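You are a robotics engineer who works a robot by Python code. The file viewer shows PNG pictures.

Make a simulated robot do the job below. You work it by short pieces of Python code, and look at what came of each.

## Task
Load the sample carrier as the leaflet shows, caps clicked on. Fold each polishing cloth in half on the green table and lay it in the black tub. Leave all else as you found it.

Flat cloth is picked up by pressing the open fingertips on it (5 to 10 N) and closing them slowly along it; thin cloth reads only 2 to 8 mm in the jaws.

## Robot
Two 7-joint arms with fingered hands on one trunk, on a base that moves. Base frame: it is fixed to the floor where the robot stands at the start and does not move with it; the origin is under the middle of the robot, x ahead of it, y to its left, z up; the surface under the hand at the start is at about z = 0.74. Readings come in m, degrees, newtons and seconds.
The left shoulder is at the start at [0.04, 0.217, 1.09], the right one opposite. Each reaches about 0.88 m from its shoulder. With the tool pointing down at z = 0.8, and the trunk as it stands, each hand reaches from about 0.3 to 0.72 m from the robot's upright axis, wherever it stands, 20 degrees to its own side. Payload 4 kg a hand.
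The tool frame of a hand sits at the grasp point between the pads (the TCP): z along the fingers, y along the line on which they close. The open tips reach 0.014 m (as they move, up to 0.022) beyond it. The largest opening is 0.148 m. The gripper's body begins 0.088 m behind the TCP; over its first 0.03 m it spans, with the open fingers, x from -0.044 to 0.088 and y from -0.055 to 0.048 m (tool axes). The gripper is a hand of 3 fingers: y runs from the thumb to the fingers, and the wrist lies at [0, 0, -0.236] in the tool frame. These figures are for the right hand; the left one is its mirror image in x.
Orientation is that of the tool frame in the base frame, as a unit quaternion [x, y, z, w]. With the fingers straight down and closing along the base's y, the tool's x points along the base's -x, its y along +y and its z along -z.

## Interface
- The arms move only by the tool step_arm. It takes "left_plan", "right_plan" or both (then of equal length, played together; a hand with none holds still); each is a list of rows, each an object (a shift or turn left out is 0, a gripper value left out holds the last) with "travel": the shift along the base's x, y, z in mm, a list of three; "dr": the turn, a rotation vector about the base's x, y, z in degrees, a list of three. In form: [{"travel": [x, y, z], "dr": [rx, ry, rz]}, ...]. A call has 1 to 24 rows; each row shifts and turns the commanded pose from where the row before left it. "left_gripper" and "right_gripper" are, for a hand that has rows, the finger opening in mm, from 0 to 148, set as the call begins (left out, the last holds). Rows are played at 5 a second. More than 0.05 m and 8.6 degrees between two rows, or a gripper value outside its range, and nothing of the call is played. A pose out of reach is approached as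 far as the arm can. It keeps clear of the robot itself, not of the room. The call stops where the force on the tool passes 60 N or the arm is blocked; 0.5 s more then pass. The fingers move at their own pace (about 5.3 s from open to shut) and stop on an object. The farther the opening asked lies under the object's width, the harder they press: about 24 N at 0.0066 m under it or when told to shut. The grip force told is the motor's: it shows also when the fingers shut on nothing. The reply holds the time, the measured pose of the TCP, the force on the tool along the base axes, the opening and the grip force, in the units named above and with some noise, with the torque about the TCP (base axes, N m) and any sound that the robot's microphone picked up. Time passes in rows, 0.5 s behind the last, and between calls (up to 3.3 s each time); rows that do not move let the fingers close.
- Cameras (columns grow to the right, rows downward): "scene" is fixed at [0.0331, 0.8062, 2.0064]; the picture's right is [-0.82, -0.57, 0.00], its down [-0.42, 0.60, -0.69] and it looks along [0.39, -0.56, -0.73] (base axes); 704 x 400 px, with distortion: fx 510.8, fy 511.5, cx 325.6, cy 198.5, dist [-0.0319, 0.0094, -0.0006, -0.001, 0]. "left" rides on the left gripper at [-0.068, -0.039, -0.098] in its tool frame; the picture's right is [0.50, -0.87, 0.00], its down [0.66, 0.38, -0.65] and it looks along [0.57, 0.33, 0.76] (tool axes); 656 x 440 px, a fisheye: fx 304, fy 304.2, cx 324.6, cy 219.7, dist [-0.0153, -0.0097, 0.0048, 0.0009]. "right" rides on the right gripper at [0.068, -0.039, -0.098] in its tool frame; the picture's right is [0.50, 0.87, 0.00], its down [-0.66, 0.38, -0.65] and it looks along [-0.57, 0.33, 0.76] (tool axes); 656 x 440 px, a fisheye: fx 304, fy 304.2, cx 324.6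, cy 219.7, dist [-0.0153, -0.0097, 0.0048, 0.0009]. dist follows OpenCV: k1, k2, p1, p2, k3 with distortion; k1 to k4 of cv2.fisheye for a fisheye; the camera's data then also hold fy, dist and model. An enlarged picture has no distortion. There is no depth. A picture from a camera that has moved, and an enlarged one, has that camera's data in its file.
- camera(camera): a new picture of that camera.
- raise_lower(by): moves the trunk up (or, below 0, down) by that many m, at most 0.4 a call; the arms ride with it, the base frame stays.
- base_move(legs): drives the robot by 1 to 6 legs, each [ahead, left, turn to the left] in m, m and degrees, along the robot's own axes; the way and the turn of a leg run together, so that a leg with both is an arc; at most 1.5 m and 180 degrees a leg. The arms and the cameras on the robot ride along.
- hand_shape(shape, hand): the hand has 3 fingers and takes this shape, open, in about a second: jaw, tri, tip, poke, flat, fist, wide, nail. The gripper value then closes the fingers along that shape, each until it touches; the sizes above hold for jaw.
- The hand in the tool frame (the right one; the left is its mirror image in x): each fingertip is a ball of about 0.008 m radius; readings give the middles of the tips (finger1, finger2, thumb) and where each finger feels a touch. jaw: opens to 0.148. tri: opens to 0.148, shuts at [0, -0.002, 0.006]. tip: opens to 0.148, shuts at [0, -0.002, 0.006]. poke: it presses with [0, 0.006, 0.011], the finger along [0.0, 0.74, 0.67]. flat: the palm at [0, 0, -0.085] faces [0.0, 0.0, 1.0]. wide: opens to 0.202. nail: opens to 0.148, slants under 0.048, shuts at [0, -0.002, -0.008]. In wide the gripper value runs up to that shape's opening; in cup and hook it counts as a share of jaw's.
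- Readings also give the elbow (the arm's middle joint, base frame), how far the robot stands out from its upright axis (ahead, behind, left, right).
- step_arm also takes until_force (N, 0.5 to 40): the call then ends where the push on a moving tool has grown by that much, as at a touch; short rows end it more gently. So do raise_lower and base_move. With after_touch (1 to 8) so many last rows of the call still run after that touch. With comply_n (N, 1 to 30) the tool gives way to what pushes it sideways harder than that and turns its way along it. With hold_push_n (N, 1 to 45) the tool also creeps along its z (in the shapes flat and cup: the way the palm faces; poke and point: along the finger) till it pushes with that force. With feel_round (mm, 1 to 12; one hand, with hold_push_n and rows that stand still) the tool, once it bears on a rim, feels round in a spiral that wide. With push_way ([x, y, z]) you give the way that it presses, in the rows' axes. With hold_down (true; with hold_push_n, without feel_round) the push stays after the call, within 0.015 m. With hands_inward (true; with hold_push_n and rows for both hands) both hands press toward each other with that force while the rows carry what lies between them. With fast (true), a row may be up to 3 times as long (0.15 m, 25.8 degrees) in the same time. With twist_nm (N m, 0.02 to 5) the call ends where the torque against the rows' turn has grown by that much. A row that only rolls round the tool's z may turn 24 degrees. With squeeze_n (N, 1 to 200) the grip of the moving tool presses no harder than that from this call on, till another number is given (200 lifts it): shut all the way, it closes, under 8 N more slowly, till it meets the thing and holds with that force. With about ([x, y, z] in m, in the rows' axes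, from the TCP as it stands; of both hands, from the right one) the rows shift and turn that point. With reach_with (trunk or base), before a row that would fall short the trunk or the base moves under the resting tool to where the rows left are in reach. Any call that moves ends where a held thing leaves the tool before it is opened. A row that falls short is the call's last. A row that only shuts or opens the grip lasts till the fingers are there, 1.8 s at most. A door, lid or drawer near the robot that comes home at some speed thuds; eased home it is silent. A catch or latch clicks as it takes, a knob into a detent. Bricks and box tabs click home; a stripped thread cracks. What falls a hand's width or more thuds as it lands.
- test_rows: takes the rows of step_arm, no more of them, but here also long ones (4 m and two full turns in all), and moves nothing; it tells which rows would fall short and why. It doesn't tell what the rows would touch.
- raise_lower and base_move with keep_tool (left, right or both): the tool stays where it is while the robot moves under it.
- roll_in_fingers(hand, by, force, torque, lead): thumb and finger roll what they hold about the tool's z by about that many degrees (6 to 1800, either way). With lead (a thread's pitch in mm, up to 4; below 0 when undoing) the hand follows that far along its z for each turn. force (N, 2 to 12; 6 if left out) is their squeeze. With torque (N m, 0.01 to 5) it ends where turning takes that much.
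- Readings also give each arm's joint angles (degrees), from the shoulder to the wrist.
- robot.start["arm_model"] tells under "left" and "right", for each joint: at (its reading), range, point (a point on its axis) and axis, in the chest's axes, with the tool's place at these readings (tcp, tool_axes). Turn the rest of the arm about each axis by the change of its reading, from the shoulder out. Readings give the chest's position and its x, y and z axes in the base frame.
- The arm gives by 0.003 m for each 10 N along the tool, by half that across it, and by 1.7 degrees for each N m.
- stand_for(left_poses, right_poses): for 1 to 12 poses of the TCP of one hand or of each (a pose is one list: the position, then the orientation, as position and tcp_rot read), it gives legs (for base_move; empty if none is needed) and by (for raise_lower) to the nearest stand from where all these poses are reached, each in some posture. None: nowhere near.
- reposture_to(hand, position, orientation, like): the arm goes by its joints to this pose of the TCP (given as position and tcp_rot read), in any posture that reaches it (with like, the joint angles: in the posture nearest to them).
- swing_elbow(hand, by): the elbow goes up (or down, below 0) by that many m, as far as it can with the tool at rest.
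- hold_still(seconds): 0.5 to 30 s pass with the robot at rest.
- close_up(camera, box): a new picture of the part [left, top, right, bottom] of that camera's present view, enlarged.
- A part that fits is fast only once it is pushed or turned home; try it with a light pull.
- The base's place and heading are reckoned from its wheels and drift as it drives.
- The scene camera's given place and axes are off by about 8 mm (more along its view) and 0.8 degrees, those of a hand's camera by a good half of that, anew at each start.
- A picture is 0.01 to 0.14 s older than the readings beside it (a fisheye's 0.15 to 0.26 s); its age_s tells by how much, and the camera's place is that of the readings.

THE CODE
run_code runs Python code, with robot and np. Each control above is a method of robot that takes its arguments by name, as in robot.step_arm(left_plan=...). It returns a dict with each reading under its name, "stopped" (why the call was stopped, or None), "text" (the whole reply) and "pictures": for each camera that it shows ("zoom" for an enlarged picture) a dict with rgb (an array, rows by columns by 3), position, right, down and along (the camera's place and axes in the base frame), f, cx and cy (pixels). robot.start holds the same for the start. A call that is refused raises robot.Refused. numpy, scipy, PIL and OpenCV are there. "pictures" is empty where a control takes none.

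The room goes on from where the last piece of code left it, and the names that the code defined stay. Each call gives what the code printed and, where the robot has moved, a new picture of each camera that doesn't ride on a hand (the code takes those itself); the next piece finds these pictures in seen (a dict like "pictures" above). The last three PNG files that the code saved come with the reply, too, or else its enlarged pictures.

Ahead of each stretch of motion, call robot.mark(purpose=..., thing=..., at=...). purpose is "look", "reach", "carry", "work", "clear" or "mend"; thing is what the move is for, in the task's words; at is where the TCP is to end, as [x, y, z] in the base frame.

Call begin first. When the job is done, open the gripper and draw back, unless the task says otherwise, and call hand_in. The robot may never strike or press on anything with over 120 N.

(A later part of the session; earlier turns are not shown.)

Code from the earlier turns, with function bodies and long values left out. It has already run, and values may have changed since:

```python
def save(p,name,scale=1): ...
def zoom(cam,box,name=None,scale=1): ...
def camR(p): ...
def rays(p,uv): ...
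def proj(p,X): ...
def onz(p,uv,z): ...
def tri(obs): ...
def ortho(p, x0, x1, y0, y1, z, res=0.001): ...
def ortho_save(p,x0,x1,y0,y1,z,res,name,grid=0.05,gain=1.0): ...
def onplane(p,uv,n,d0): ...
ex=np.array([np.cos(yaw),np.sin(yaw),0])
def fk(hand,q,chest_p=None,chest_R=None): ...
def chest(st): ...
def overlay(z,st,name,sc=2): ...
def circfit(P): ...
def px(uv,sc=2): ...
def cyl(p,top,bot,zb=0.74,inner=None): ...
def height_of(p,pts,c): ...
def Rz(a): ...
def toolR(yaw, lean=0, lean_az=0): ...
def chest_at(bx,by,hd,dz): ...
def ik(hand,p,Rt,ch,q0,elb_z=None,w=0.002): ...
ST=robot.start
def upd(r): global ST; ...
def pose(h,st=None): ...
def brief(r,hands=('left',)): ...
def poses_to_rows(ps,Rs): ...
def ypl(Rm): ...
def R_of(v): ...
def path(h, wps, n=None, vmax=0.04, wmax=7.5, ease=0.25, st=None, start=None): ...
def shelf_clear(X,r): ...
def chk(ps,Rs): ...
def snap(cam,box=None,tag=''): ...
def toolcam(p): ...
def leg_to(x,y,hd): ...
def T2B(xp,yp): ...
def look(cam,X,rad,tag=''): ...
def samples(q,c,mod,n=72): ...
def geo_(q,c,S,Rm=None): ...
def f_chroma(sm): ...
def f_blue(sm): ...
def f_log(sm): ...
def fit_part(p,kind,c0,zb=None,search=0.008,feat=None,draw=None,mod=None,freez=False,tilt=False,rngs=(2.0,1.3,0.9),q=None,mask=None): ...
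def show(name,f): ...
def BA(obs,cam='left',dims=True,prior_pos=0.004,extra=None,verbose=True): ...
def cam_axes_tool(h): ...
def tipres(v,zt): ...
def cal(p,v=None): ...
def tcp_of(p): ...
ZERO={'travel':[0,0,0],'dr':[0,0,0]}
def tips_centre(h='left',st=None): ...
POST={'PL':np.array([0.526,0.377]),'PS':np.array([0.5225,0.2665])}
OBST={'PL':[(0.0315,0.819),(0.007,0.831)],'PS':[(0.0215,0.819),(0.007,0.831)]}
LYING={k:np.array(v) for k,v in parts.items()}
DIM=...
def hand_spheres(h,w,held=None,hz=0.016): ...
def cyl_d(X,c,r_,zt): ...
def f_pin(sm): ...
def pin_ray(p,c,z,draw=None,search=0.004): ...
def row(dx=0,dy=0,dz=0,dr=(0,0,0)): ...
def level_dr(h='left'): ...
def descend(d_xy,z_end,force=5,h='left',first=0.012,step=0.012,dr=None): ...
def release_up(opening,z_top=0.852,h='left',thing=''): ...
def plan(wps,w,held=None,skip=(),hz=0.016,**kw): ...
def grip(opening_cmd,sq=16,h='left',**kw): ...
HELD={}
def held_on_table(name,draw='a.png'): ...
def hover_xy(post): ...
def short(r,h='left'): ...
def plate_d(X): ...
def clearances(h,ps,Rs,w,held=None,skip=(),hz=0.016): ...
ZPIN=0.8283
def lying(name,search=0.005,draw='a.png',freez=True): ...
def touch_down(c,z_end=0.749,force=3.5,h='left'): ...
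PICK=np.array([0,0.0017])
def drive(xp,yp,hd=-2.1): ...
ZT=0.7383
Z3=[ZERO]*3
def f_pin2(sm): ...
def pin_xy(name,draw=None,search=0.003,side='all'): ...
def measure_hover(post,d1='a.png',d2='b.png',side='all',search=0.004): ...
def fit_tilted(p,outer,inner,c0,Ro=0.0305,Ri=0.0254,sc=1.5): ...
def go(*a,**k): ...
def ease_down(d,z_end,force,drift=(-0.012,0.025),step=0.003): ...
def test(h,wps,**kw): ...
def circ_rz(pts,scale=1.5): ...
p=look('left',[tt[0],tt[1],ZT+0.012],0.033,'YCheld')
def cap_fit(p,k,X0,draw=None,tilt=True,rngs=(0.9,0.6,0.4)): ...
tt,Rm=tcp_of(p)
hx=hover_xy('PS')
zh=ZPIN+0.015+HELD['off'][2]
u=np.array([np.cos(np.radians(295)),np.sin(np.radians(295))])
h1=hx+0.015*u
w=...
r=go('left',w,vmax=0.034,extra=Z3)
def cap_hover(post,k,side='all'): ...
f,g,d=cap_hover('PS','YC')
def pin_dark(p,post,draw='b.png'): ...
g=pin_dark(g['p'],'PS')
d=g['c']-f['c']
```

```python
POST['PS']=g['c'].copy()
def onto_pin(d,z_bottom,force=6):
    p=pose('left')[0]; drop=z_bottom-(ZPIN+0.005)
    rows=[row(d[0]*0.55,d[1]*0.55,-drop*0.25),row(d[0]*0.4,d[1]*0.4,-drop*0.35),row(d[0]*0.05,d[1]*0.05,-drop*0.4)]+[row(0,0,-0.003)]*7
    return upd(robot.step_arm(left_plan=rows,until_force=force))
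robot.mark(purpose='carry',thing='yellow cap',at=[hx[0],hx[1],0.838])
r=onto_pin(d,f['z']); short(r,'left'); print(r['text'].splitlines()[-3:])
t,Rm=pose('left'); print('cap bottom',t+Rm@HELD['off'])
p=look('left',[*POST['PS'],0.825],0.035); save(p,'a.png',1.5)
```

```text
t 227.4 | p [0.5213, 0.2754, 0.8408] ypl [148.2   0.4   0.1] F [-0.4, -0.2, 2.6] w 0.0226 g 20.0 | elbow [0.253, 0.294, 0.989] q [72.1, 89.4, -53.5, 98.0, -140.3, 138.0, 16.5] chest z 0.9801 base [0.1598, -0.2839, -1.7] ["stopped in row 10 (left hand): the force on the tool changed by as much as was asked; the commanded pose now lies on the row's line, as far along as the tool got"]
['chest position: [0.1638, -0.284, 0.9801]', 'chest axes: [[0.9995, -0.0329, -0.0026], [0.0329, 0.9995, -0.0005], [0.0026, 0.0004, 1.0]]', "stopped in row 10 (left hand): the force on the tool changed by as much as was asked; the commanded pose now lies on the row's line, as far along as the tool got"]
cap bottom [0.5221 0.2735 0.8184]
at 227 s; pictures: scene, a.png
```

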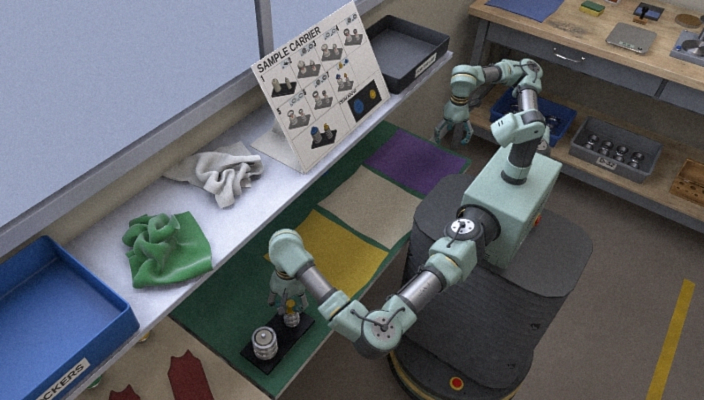

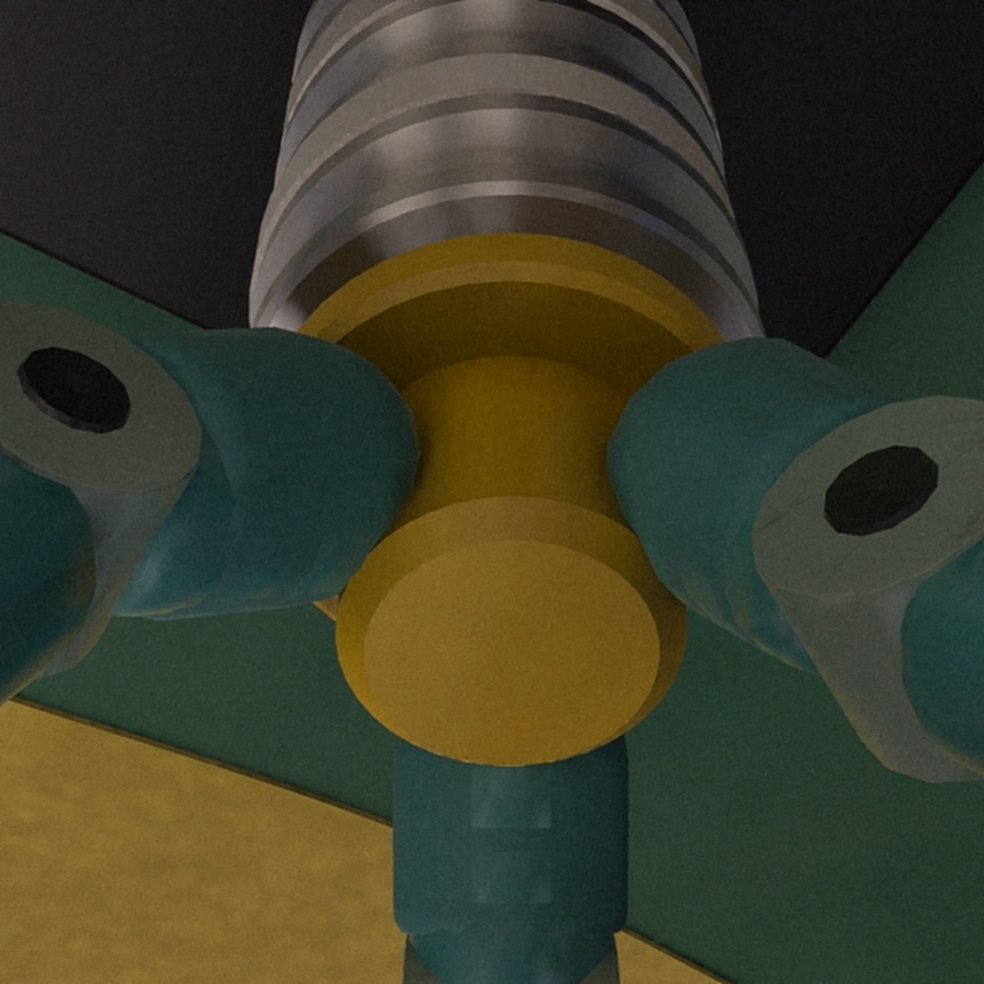

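```python
robot.mark(purpose='work',thing='yellow cap',at=[0.5213,0.2754,0.836])
r=upd(robot.step_arm(left_plan=[row(0,0,-0.0015)]*8,until_force=22)); short(r,'left'); print([l for l in r['text'].splitlines() if 'sound' in l or 'click' in l or 'heard' in l]); print(r['text'].splitlines()[-2:]); print(r['left_touch'])
t,Rm=pose('left'); X=t+Rm@HELD['off']; print('cap bottom',X)
p=look('left',[*POST['PS'],0.825],0.035); f=cap_fit(p,'YC',X+[0,0,0.0005],draw='a.png',rngs=(0.9,0.6,0.4)); show('cap',f)
```

```text
t 229.3 | p [0.5207, 0.275, 0.8383] ypl [148.4   0.9   0.2] F [-2.0, 1.5, 21.8] w 0.0229 g 20.6 | elbow [0.25, 0.295, 0.99] q [71.3, 89.8, -53.7, 98.2, -138.6, 135.5, 18.2] chest z 0.9803 base [0.1598, -0.2839, -1.7] ['heard: snap']
['heard: snap']
['chest axes: [[0.9995, -0.0328, -0.0011], [0.0328, 0.9995, 0.0014], [0.001, -0.0014, 1.0]]', 'heard: snap']
[[-0.0101, 0.005, 0.0048], [0.0109, 0.0045, 0.0045], [0.001, -0.0115, 0.0039]]
cap bottom [0.5217 0.2732 0.8159]
cap [0.5219 0.2734] z 0.8177 tilt [ 0.1 -0.4] n 145 / 306 rms 0.07
at 229 s; pictures: scene, a.png
```

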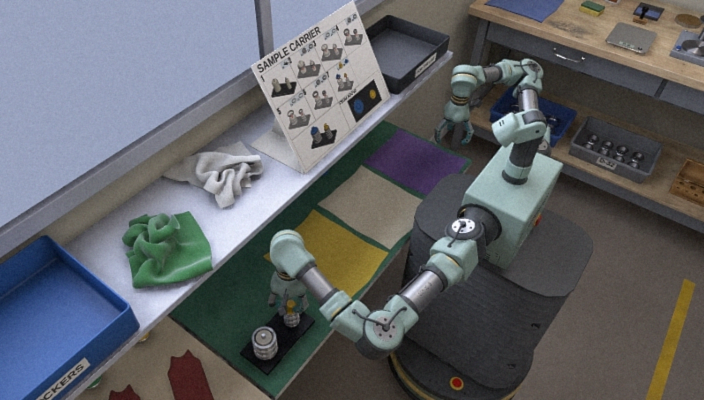

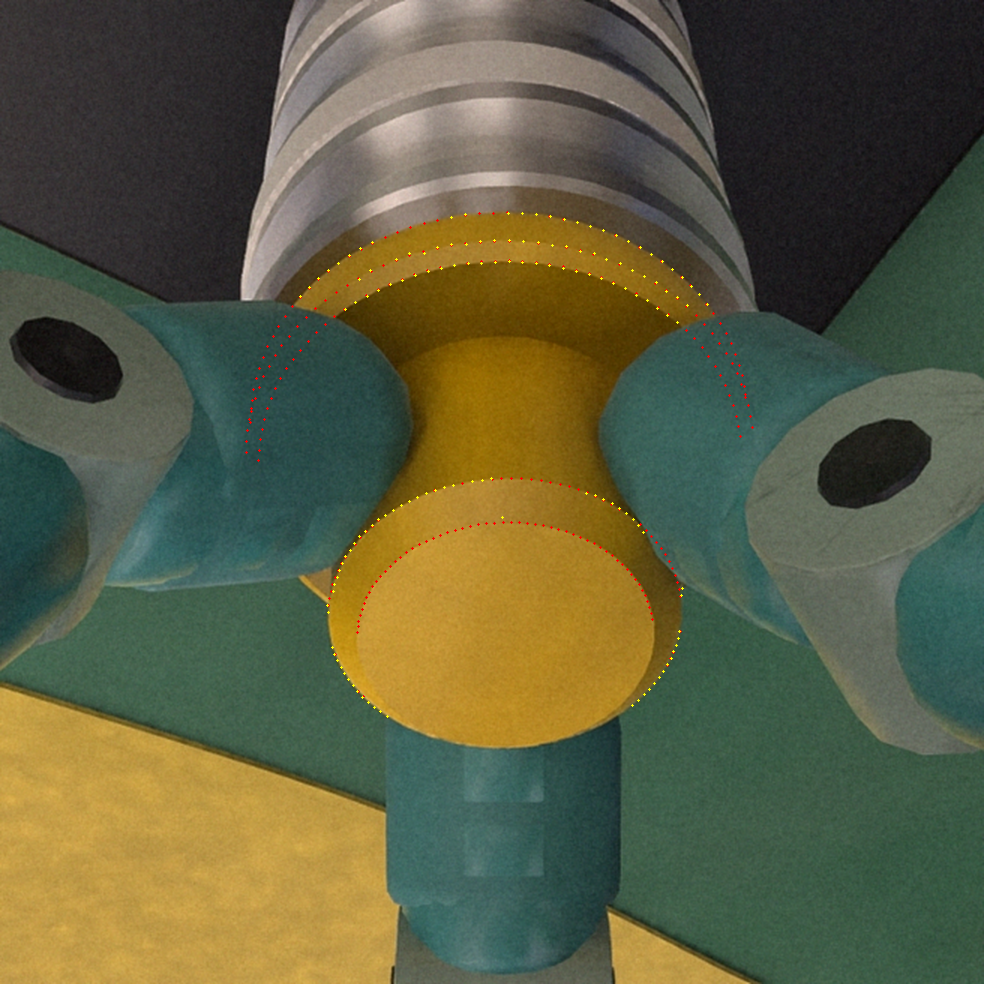

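```python
robot.mark(purpose='work',thing='yellow cap',at=[0.5213,0.2754,0.841])
r=upd(robot.step_arm(left_plan=[row(0,0,0.003),row(0,0,0.0045),row(0,0,0.003),row(0,0,0.0015),row(0,0,0.0008),ZERO,ZERO,ZERO])); short(r,'left'); print(r['text'].splitlines()[-2:])
t,Rm=pose('left'); X=t+Rm@HELD['off']; print('cap bottom',X)
p=look('left',[*POST['PS'],0.825],0.035); f=cap_fit(p,'YC',X+[0,0,0.000],draw='a.png',rngs=(0.9,0.6,0.4)); show('cap',f)
```

```text
t 231.2 | p [0.5211, 0.2756, 0.8404] ypl [148.2   0.4   0.1] F [-1.3, -0.6, -2.4] w 0.0207 g 19.8 | elbow [0.252, 0.294, 0.989] q [71.8, 89.4, -53.2, 98.1, -140.3, 138.1, 16.5] chest z 0.9801 base [0.1598, -0.2839, -1.7] []
['chest position: [0.1641, -0.2835, 0.9801]', 'chest axes: [[0.9995, -0.0329, -0.0029], [0.0329, 0.9995, -0.001], [0.0029, 0.0009, 1.0]]']
cap bottom [0.5219 0.2737 0.818 ]
cap [0.5219 0.2736] z 0.8174 tilt [ 0.  -0.1] n 149 / 311 rms 0.09
at 231 s; pictures: scene, a.png
```

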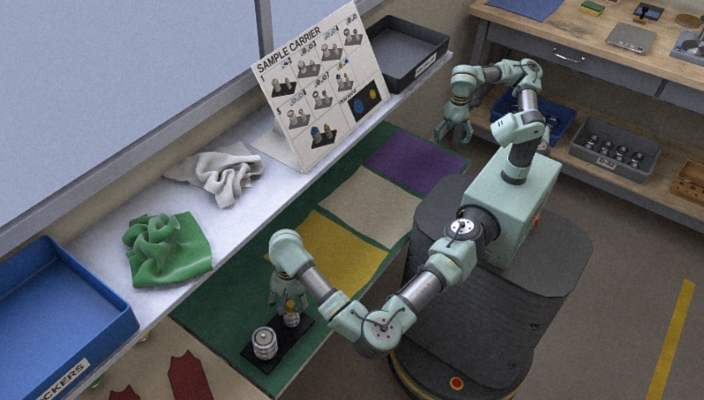

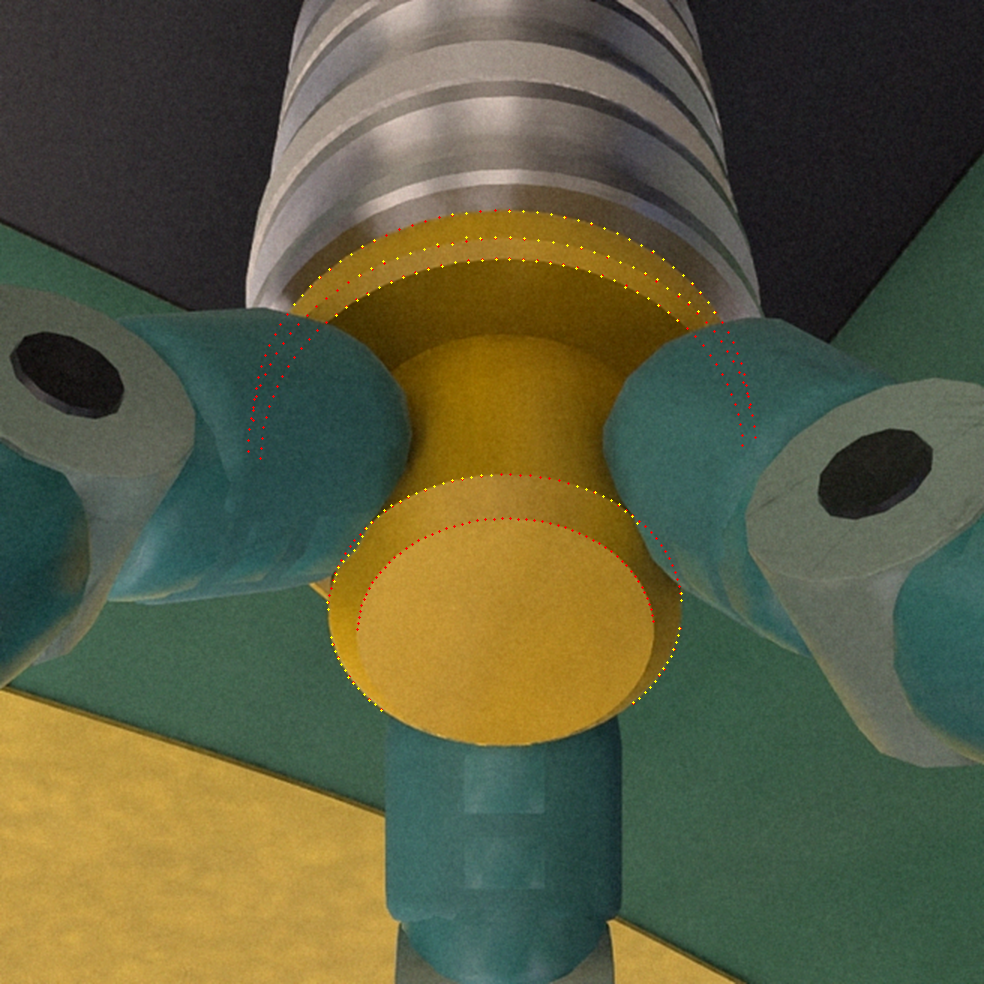

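```python
q=cal(g['p']); c=g['c']
print('post top',circ_rz([(287,400),(751,400),(520,173)]), 'pin base',circ_rz([(520,272),(388,410),(652,410)]), 'ring top inner',circ_rz([(525,37),(172,370),(880,370)]),'ZT',ZT)
```

```text
post top (np.float64(10.28), np.float64(78.06), array([-0.11,  0.1 ,  0.01])) pin base (np.float64(5.88), np.float64(77.85), array([ 0.01, -0.16,  0.15])) ring top inner (np.float64(15.72), np.float64(77.53), array([ 0.04, -0.44,  0.39])) ZT 0.7383
at 231 s; pictures: none, as the robot has not moved
```

```python
OBST['PS']=[(0.0215,0.822),(0.0125,0.8415)]
LYING['BC']=np.array([0.821,-0.271])
w=[[0.565,0.245,0.872,148,11,0],[0.61,0.18,0.850,148,23,0],[0.665,0.07,0.812,148,25,0],[0.74,-0.11,0.800,148,21,-2],[0.80,-0.24,0.793,148,13,-2],[0.813,-0.264,0.787,148,9,-1]]
ps,Rs=path('left',w,start=[0.5211,0.2756,0.866,148,0.5,0],vmax=0.046,ease=0.2); print(len(ps)-1,clearances('left',ps,Rs,0.048))
print(max(np.linalg.norm(np.diff(ps,axis=0),axis=1)))
ch=(np.array(ST['chest position']),np.array(ST['chest axes']).T); q0=np.array(ST['left_joint angles'])
for p_,R_ in list(zip(ps,Rs))[::2]:
    q0,e,P=ik('left',p_,R_,ch,q0,elb_z=0.98); print(p_.round(3),q0.round(0),'%.4f'%e,P[3].round(3),P[5].round(3))
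```

```text
18 {'shelf': (0.012, 8.5), 'wall': (0.0243, 18.0), 'table': (0.0288, 18.0), 'PS': (0.0111, 1.8), 'BC': (0.0083, 18.0)}
0.042370905116032156
[0.521 0.276 0.866] [  56.   86.  -30.   95. -156.  155.    2.] 0.0000 [0.268 0.291 0.98 ] [0.519 0.276 1.102]
[0.548 0.259 0.871] [  60.   85.  -34.   98. -146.  142.   16.] 0.0000 [0.272 0.29  0.98 ] [0.52  0.26  1.105]
[0.59  0.212 0.863] [  59.   86.  -36.  108. -131.  116.   42.] 0.0000 [0.268 0.291 0.98 ] [0.515 0.212 1.086]
[0.63  0.143 0.835] [  80.   81.  -65.  116. -131.  102.   63.] 0.0000 [0.303 0.283 0.98 ] [0.534 0.143 1.05 ]
[0.665 0.07  0.812] [  87.   71.  -77.  119. -136.   99.   77.] 0.0000 [0.366 0.26  0.98 ] [0.566 0.07  1.026]
[ 0.698 -0.008  0.805] [  88.   58.  -80.  115. -139.  102.   85.] 0.0000 [0.436 0.216 0.98 ] [ 0.602 -0.005  1.021]
[ 0.73  -0.087  0.801] [  89.   45.  -81.  107. -140.  105.   88.] 0.0000 [0.496 0.155 0.98 ] [ 0.643 -0.079  1.02 ]
[ 0.764 -0.164  0.798] [  89.   30.  -81.   93. -140.  107.   87.] 0.0000 [0.542 0.078 0.98 ] [ 0.689 -0.156  1.021]
[ 0.795 -0.231  0.794] [  89.   17.  -80.   73. -140.  110.   80.] 0.0000 [ 0.568 -0.006  0.98 ] [ 0.739 -0.222  1.023]
[ 0.813 -0.264  0.787] [  89.    6.  -78.   54. -141.  113.   69.] 0.0000 [ 0.573 -0.072  0.98 ] [ 0.776 -0.26   1.02 ]
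at 231 s; pictures: none, as the robot has not moved
```

```python
r=release_up(46,0.866,thing='yellow cap'); short(r,'left'); assert not r['stopped']
robot.mark(purpose='reach',thing='blue cap',at=[0.821,-0.269,0.764])
w[-1]=[0.811,-0.262,0.789,148,10,-1]
r=go('left',w,vmax=0.046,ease=0.2,extra=Z3); short(r,'left')
f=lying('BC',search=0.008,draw='a.png',freez=False)
p=snap('left'); save(p,'b.png',2)
```

```text
t 233.2 | p [0.522, 0.2752, 0.867] ypl [148.2   0.4   0.1] F [0.2, 0.3, 0.1] w 0.0462 g 0.0 | elbow [0.263, 0.293, 0.989] q [76.0, 87.5, -51.6, 96.3, -150.2, 150.5, 6.9] chest z 0.9802 base [0.1598, -0.2839, -1.7] []
rows 21 clear 0.012
t 238.1 | p [0.8107, -0.2617, 0.7889] ypl [148.1  10.1  -1.2] F [-0.5, 0.5, 0.4] w 0.0462 g 0.1 | elbow [0.575, -0.055, 0.983] q [89.3, 8.8, -78.7, 60.2, -140.4, 112.2, 73.4] chest z 0.9805 base [0.1598, -0.2839, -1.7] []
BC [ 0.8218 -0.2728] z 0.7383 tilt [0. 0.] n 72 / 83 rms 0.17
at 238 s; pictures: scene, a.png, b.png
```

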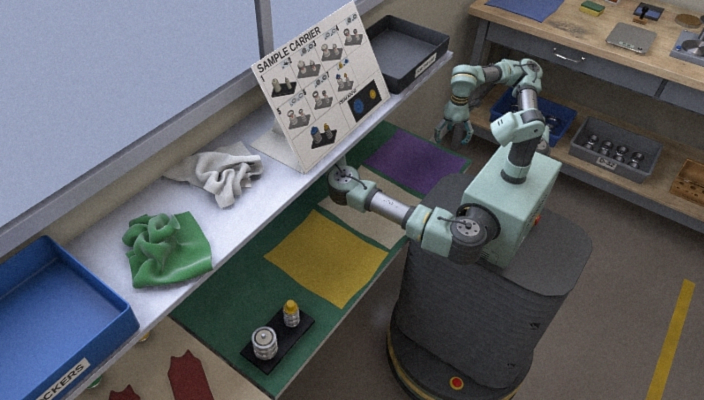

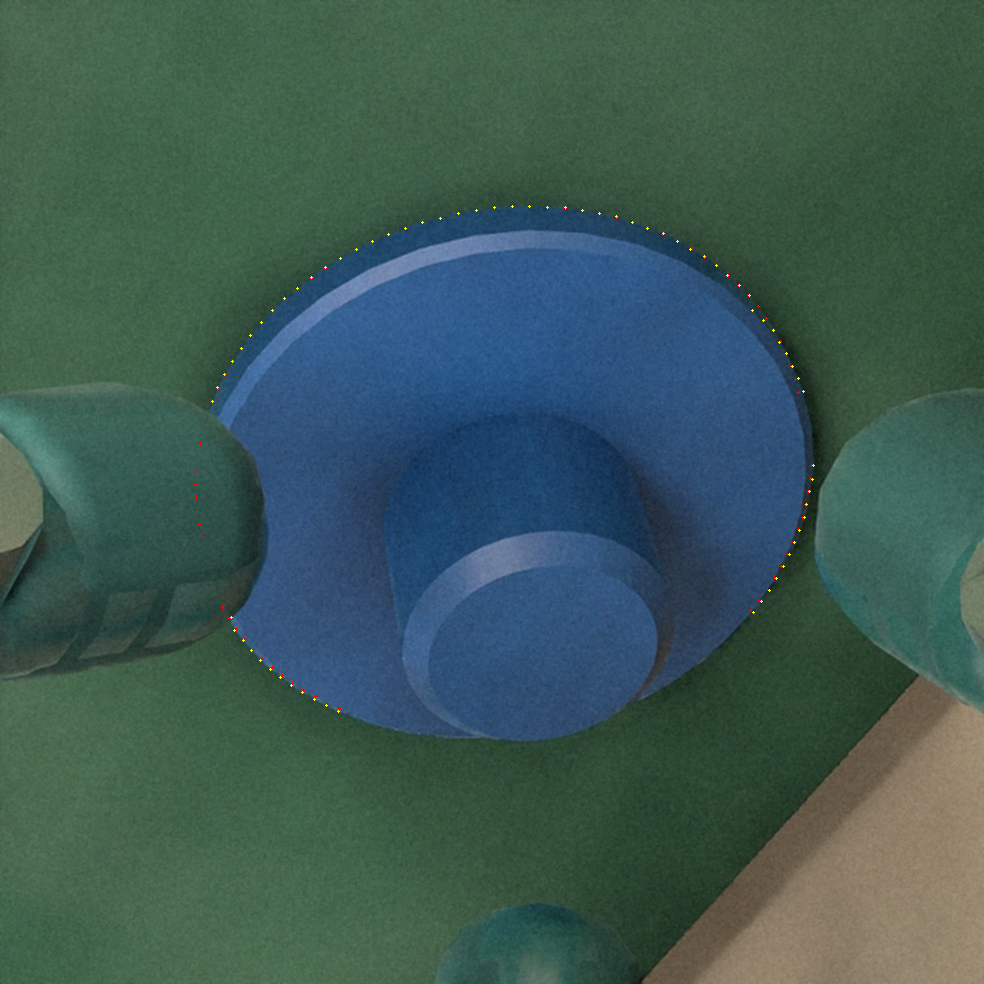

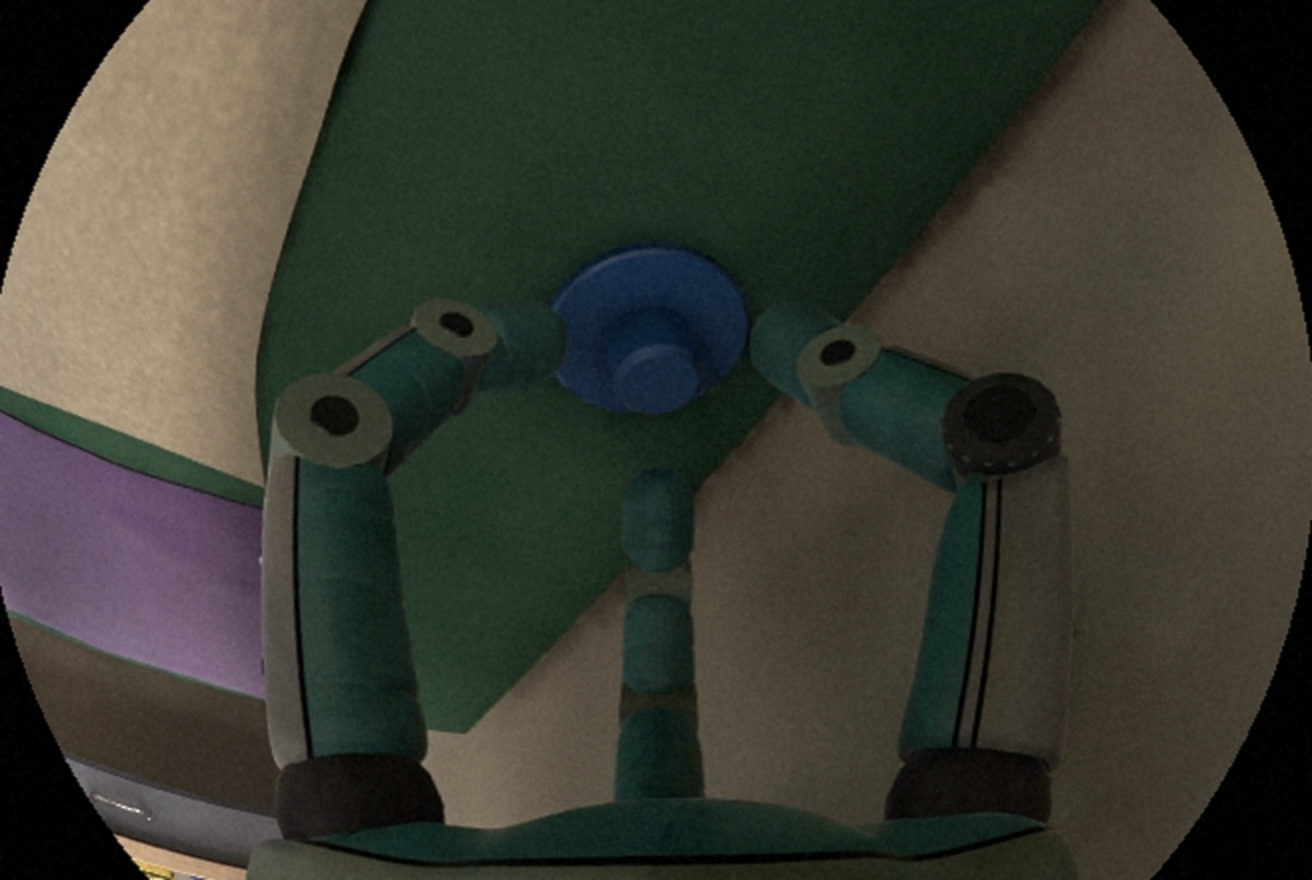

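```python
pfull_bc=p
q=cal(f['p'])
for u in [(650,980),(915,680)]:
    X=np.array(onz(q,(np.array(u)+.5)/1.5-.5,ZT)).ravel(); print('table back edge',X.round(4),X@ex)
g=cap_fit(f['p'],'BC',[*f['c'],ZT],draw='a.png',rngs=(0.8,0.5,0.4)); show('BC',g)
c=g['c']; LYING['BC']=c.copy()
for lx in (4,5,6):
    t=c+PICK-[0.006*np.sin(np.radians(lx)),0]
    plan([[t[0]-0.003,t[1]+0.002,0.775,148,lx+1,0],[t[0],t[1],0.763,148,lx,0]],0.044,skip=('BC',))
ortho_save(cal(p),0.38,0.90,-0.70,0.2,ZT,0.001,'b.png',gain=1.6);
```

```text
table back edge [ 0.8762 -0.3337  0.7383] 0.8878572408658938
table back edge [ 0.8767 -0.278   0.7383] 0.8862938344846499
BC [ 0.8216 -0.2724] z 0.7388 tilt [ 0.3 -0. ] n 190 / 311 rms 0.08
2 rows {'shelf': (0.0138, 0.0), 'wall': (0.0116, 2.0), 'table': (0.0076, 2.0)}
2 rows {'shelf': (0.0138, 0.0), 'wall': (0.0125, 2.0), 'table': (0.0071, 2.0)}
2 rows {'shelf': (0.0138, 0.0), 'wall': (0.0134, 2.0), 'table': (0.0066, 2.0)}
at 238 s; pictures: a.png, b.png
```

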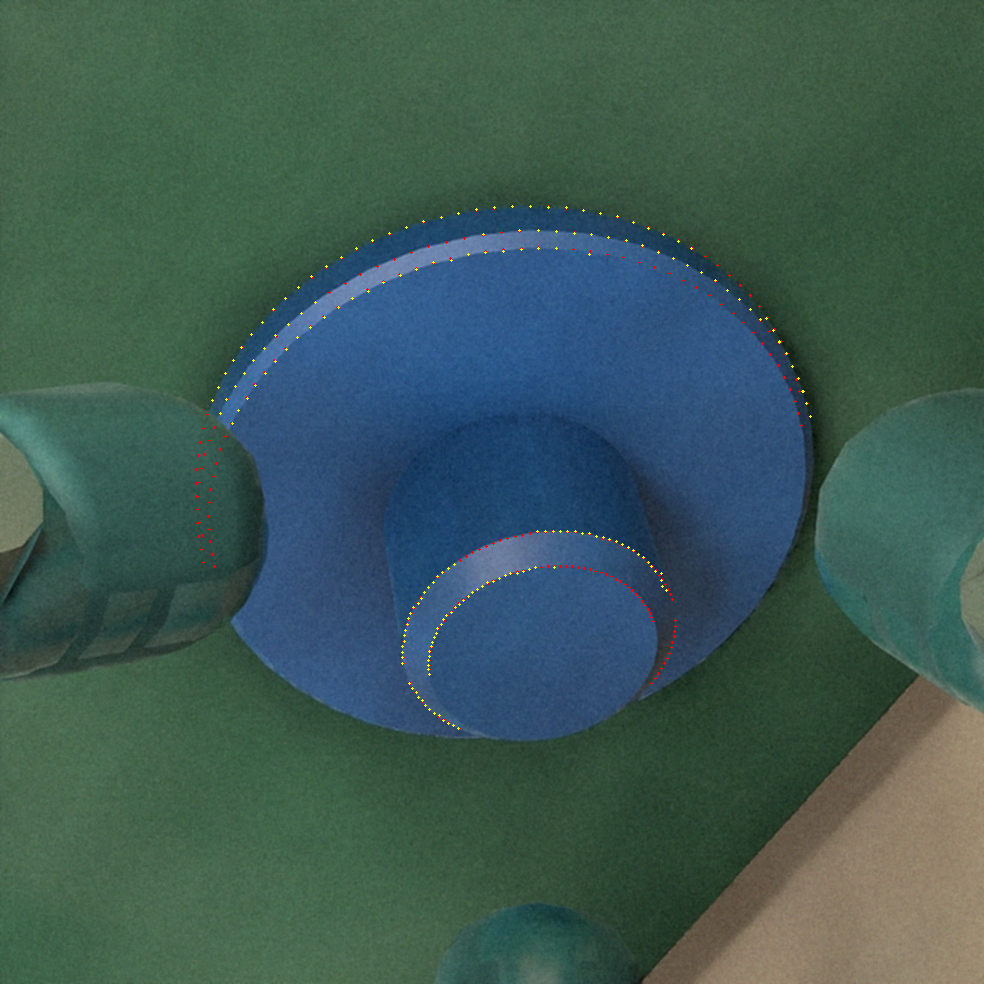

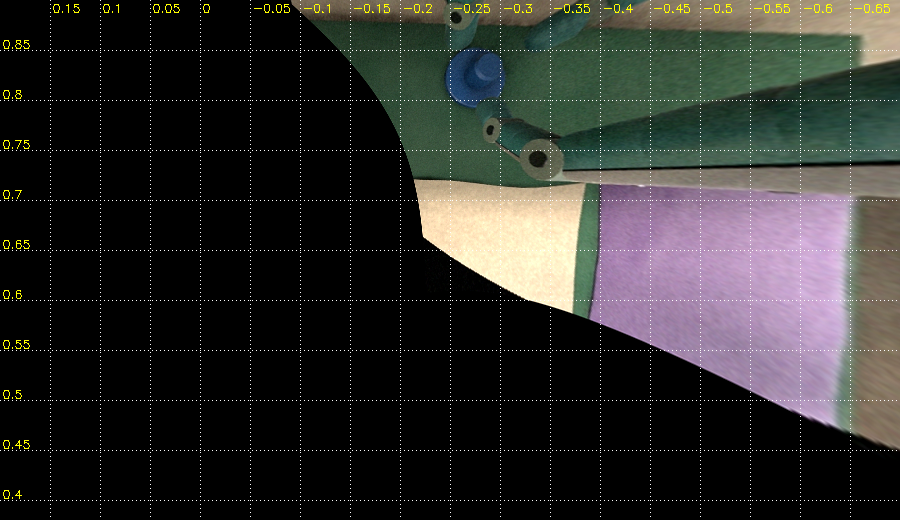

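```python
lx=5; t=c+PICK-[0.006*np.sin(np.radians(lx)),0]
robot.mark(purpose='reach',thing='blue cap',at=[t[0],t[1],0.763])
r=go('left',[[t[0]-0.002,t[1]+0.0015,0.776,148,lx+1.5,0],[t[0],t[1],0.763,148,lx,0]],n=4,grip=40); short(r,'left')
r=grip(0,20); short(r,'left')
if r['left_grip_force']<15: r=upd(robot.step_arm(left_plan=[ZERO,ZERO])); short(r,'left')
print(ST['left_touch'],ST['left_fingertips'])
p=look('left',[c[0],c[1],ZT+0.010],0.043,'BCheld')
g=cap_fit(p,'BC',[c[0],c[1],ZT+0.001],draw='a.png',rngs=(0.8,0.5,0.4)); show('BC',g)
```

```text
rows 4 clear 0.014
t 239.3 | p [0.8216, -0.2706, 0.7627] ypl [147.9   5.1  -0. ] F [-0.3, 0.0, 0.9] w 0.0403 g 0.1 | elbow [0.573, -0.102, 0.979] q [88.8, 1.4, -80.7, 43.0, -137.5, 111.6, 64.3] chest z 0.9805 base [0.1598, -0.2839, -1.7] []
t 240.9 | p [0.8215, -0.2706, 0.7625] ypl [147.9   5.1   0.1] F [0.0, -0.1, 1.0] w 0.0207 g 19.7 | elbow [0.573, -0.102, 0.979] q [88.8, 1.4, -80.7, 43.1, -137.6, 111.6, 64.4] chest z 0.9805 base [0.1598, -0.2839, -1.7] []
[[-0.0105, 0.0083, 0.0062], [0.011, 0.0071, 0.0053], [-0.0001, -0.0099, 0.0043]] [[-0.0152, 0.0089, 0.005], [0.0147, 0.0087, 0.0049], [-0.0003, -0.0148, 0.0054]]
BC [ 0.8195 -0.2715] z 0.7448 tilt [-4.   0.2] n 59 / 311 rms 0.17
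at 241 s; pictures: scene, a.png
```

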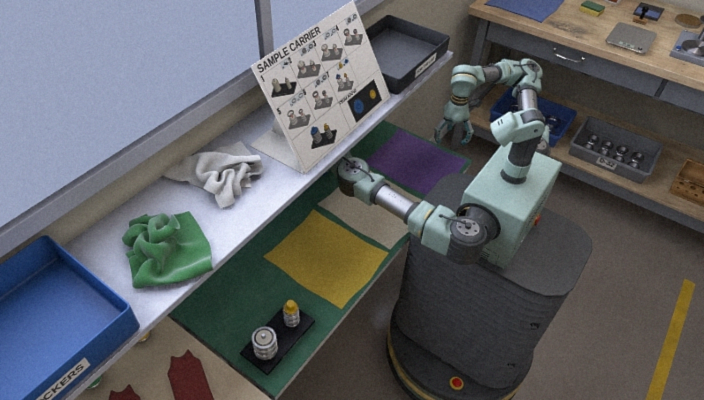

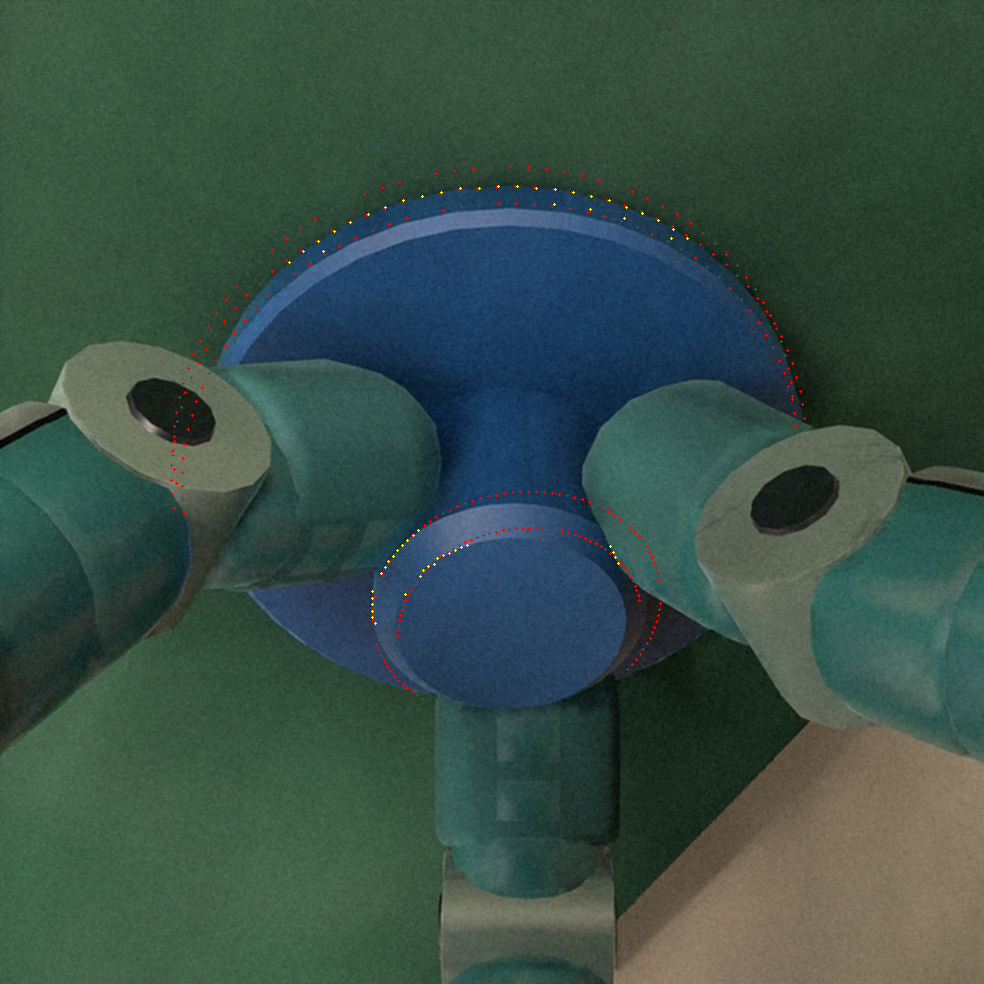

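```python
def cap_best(p,k,X0,draw='a.png',span=(-0.0015,0,0.0015)):
    best=None
    for dx in span:
        for dy in span:
            try: g=cap_fit(p,k,np.array(X0)+[dx,dy,0],rngs=(0.8,0.5,0.4))
            except Exception as e: continue
            sc=g['n']/(0.1+g['rms'])
            if best is None or sc>best[0]: best=(sc,np.array(X0)+[dx,dy,0])
    return cap_fit(p,k,best[1],draw=draw,rngs=(0.8,0.5,0.4))
g=cap_best(p,'BC',[c[0],c[1],ZT+0.001]); show('BC',g)
tt,Rm=tcp_of(p); HELD['off']=(np.r_[g['c'],g['z']]-tt)@Rm; HELD['kind']='BC'; print(HELD['off'])
```

```text
BC [ 0.8227 -0.274 ] z 0.7394 tilt [ 0.9 -2.6] n 159 / 306 rms 0.10
[0.0011 0.0033 0.023 ]
at 241 s; pictures: a.png
```

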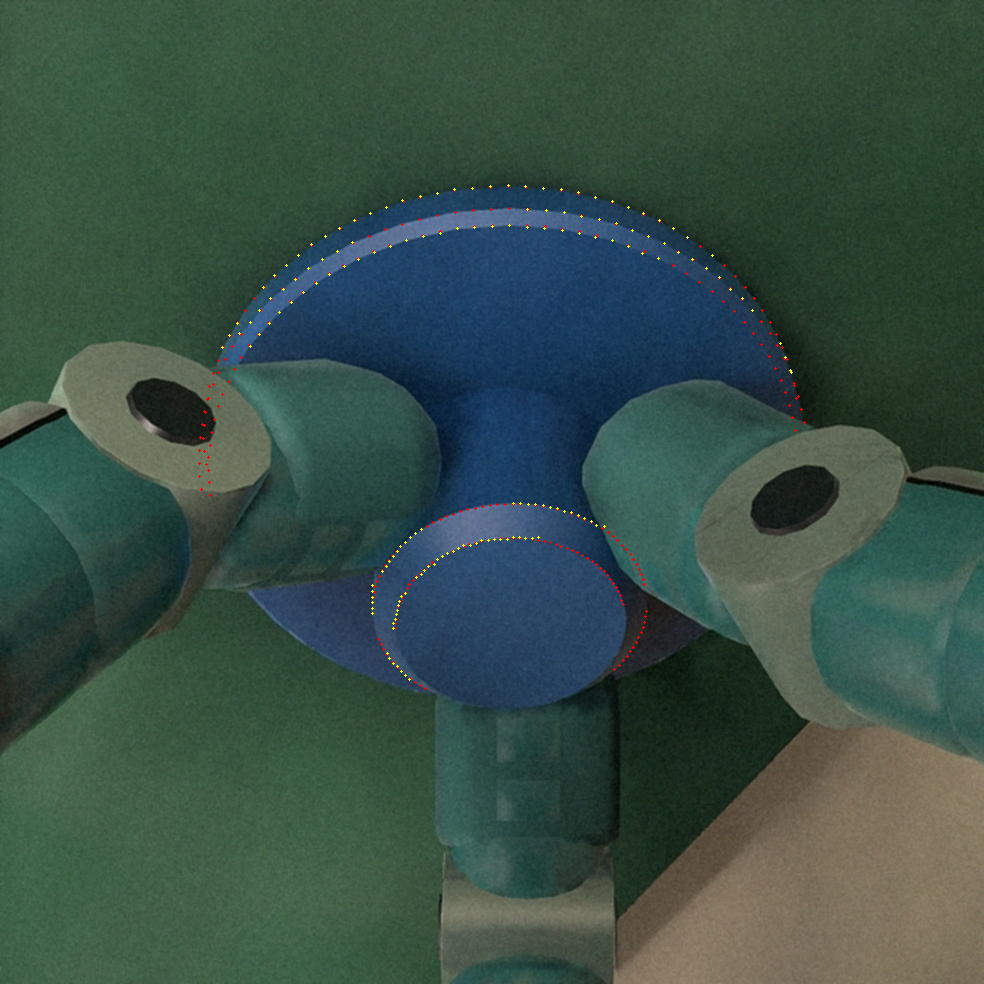

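```python
LYING.pop('BC',None)
hx=POST['PL']-(R_of([148,2,0])@HELD['off'])[:2]
u=np.array([np.cos(np.radians(295)),np.sin(np.radians(295))]); h1=hx+0.022*u; zh=ZPIN+0.020+HELD['off'][2]
w=[[0.817,-0.266,0.778,148,6,0],[0.785,-0.20,0.795,148,14,0],[0.73,-0.06,0.801,148,21,0],[0.67,0.11,0.814,148,25,0],[0.622,0.225,0.850,148,23,0],[0.578,0.305,0.878,148,13,0],[h1[0],h1[1],zh,148,2.5,0]]
c=plan(w,0.024,held='BC',hz=0.023,vmax=0.046,ease=0.2); print(h1,zh)
assert c['shelf'][0]>0.01 and c.get('PS',(1,))[0]>0.008
robot.mark(purpose='carry',thing='blue cap',at=[hx[0],hx[1],0.840])
r=go('left',w,vmax=0.046,ease=0.2,extra=Z3); short(r,'left')
t,Rm=pose('left'); X=t+Rm@HELD['off']
p=look('left',X+[0,0,0.010],0.045); t,Rm=tcp_of(p); X=t+Rm@HELD['off']
f=cap_best(p,'BC',X,span=(-0.001,0,0.001)); show('held',f); print('expected',X)
pp=look('left',[*POST['PL'],0.825],0.02); g=pin_dark(pp,'PL'); show('PL',g)
```

```text
20 rows {'shelf': (0.0073, 12.8), 'wall': (0.0123, 0.0), 'table': (-0.0016, 0.0), 'PL': (0.0163, 20.0), 'PS': (0.0278, 15.0)}
[0.5349 0.3638] 0.8713445825150085
Traceback (most recent call last):
  File "code103", line 7, in <module>
    assert c['shelf'][0]>0.01 and c.get('PS',(1,))[0]>0.008
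           ^^^^^^^^^^^^^^^^^^^^^^^^^^^^^^^^^^^^^^^^^^^^^^^^
AssertionError
at 241 s; pictures: none, as the robot has not moved
```

```python
w=[[0.817,-0.266,0.778,148,6,0],[0.785,-0.20,0.794,148,14,0],[0.73,-0.06,0.799,148,21,0],[0.665,0.11,0.808,148,25,0],[0.614,0.225,0.846,148,23,0],[0.574,0.305,0.878,148,13,0],[h1[0],h1[1],zh,148,2.5,0]]
c=plan(w,0.024,held='BC',hz=0.023,vmax=0.046,ease=0.2); print(h1,zh)
assert c['shelf'][0]>0.01 and c.get('PS',(1,))[0]>0.008
robot.mark(purpose='carry',thing='blue cap',at=[hx[0],hx[1],0.840])
r=go('left',w,vmax=0.046,ease=0.2,extra=Z3); short(r,'left')
t,Rm=pose('left'); X=t+Rm@HELD['off']
p=look('left',X+[0,0,0.010],0.045); t,Rm=tcp_of(p); X=t+Rm@HELD['off']
f=cap_best(p,'BC',X,span=(-0.001,0,0.001)); show('held',f); print('expected',X)
pp=look('left',[*POST['PL'],0.825],0.02); g=pin_dark(pp,'PL'); show('PL',g)
```

```text
20 rows {'shelf': (0.0121, 3.5), 'wall': (0.0123, 0.0), 'table': (-0.0016, 0.0), 'PL': (0.0163, 20.0), 'PS': (0.0238, 15.0)}
[0.5349 0.3638] 0.8713445825150085
rows 23 clear 0.012
t 246.3 | p [0.534, 0.3639, 0.8719] ypl [147.8   2.4   0. ] F [0.4, 0.1, 0.4] w 0.0207 g 20.2 | elbow [0.276, 0.291, 0.996] q [92.7, 85.4, -66.9, 75.3, -156.1, 147.3, -11.4] chest z 0.9805 base [0.1598, -0.2839, -1.7] []
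held [0.5341 0.3604] z 0.8485 tilt [ 1.  -0.1] n 149 / 306 rms 0.11
expected [0.5342 0.3604 0.8487]
PL [0.5253 0.3796] z 0.8283 tilt [0. 0.] n 83 / 120 rms 0.05
at 246 s; pictures: scene, a.png, b.png
```

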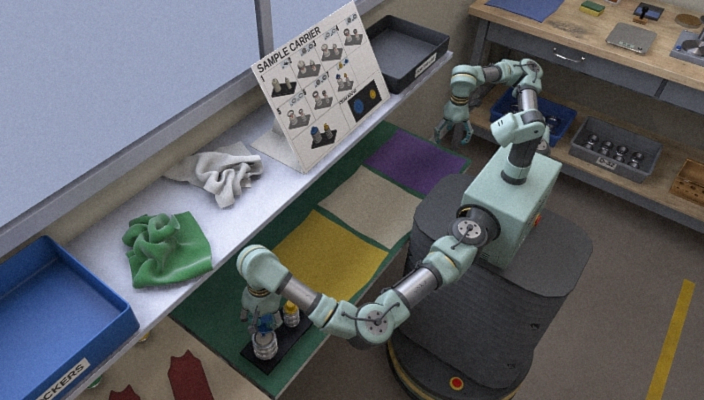

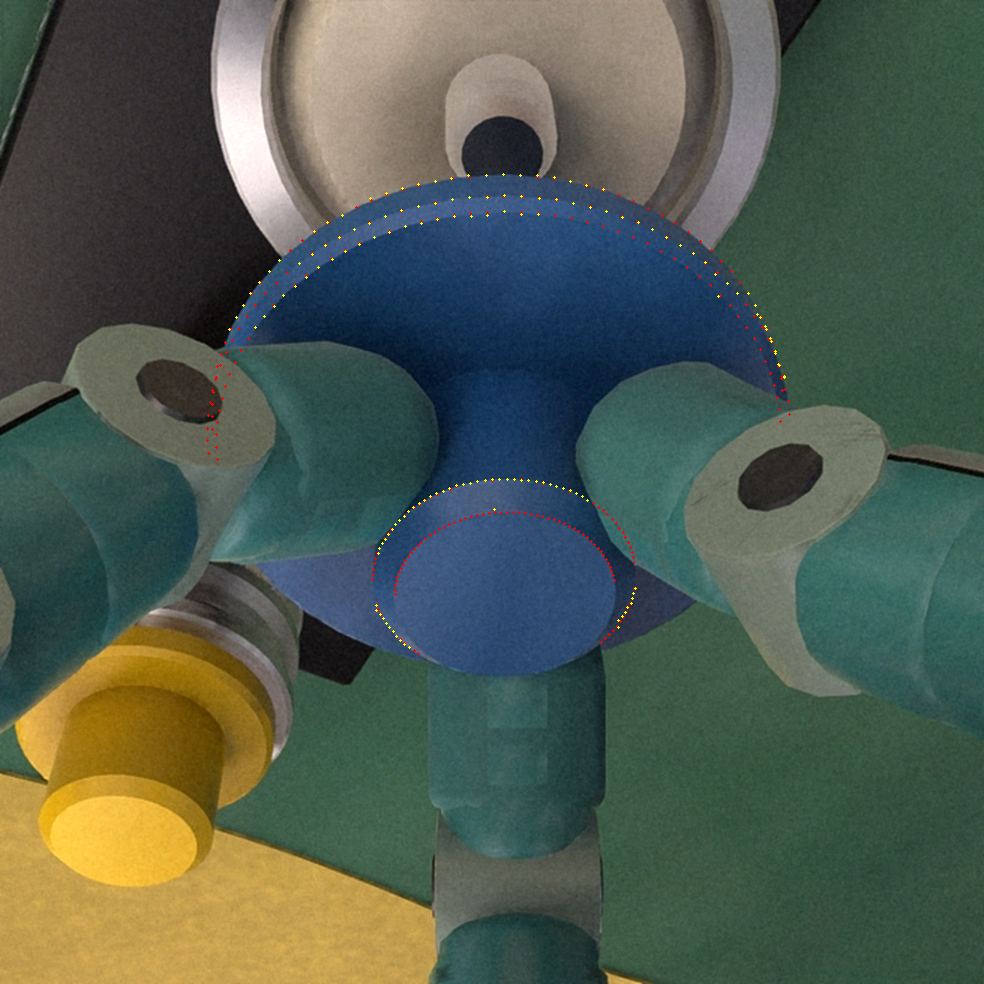

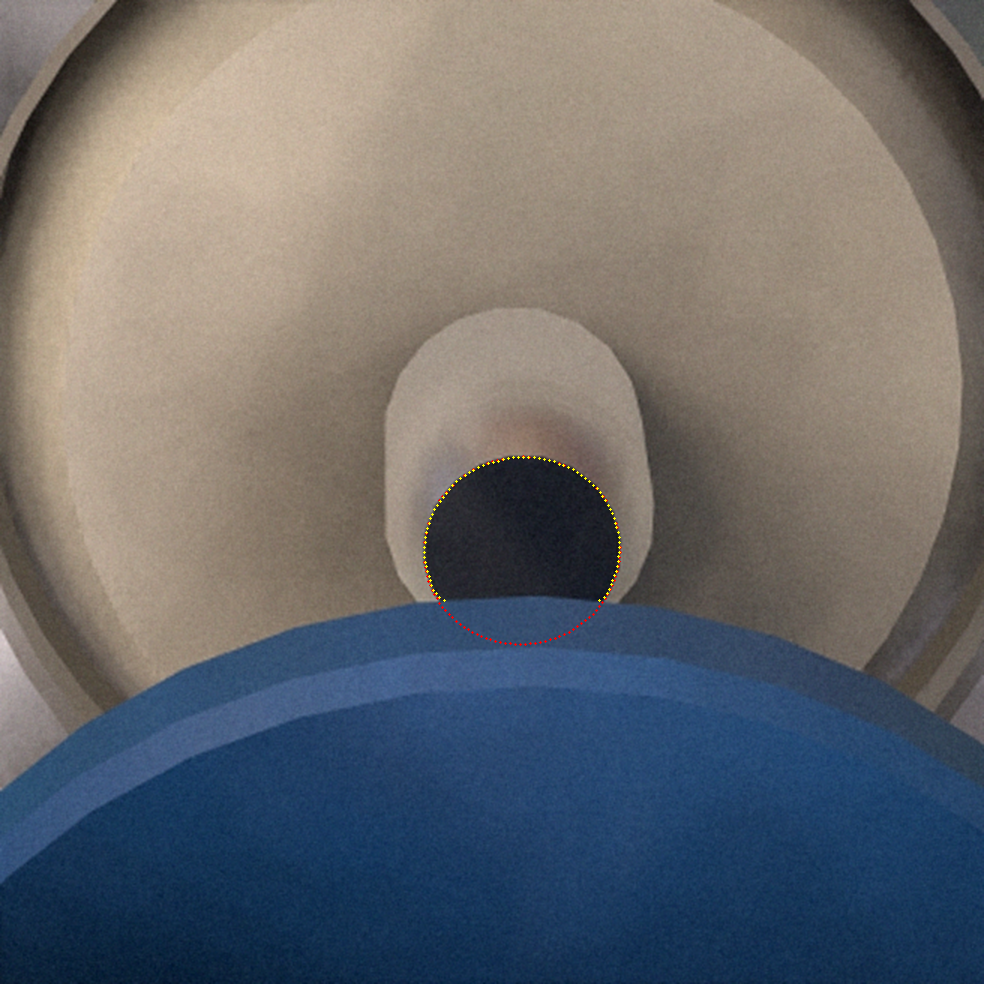

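```python
POST['PL']=g['c'].copy(); d=g['c']-f['c']+[0,0.0003]; drop=f['z']-(ZPIN+0.005); print(d,drop)
rows=[row(d[0]*0.4,d[1]*0.4,-drop*0.15,[-0.35,0,0]),row(d[0]*0.42,d[1]*0.42,-drop*0.27,[-0.35,0,0]),row(d[0]*0.16,d[1]*0.16,-drop*0.32),row(d[0]*0.02,d[1]*0.02,-drop*0.26)]+[row(0,0,-0.003)]*7
robot.mark(purpose='carry',thing='blue cap',at=[hx[0],hx[1],0.841])
r=upd(robot.step_arm(left_plan=rows,until_force=6)); short(r,'left')
t,Rm=pose('left'); X=t+Rm@HELD['off']; print('cap bottom',X)
p=look('left',[*POST['PL'],0.825],0.045); f=cap_best(p,'BC',X,span=(-0.001,0,0.001)); show('cap',f)
```

```text
[-0.0089  0.0195] 0.015231109372467744
t 249.5 | p [0.5255, 0.3841, 0.8413] ypl [147.8   2.2  -0.7] F [-0.9, 1.2, 1.8] w 0.0215 g 19.2 | elbow [0.266, 0.293, 0.991] q [86.9, 87.3, -66.6, 72.3, -146.8, 136.7, -7.6] chest z 0.9805 base [0.1598, -0.2839, -1.7] ["stopped in row 11 (left hand): the force on the tool changed by as much as was asked; the commanded pose now lies on the row's line, as far along as the tool got"]
cap bottom [0.5255 0.3804 0.8183]
cap [0.5254 0.3806] z 0.8183 tilt [-0.2  0.3] n 155 / 311 rms 0.13
at 250 s; pictures: scene, a.png
```

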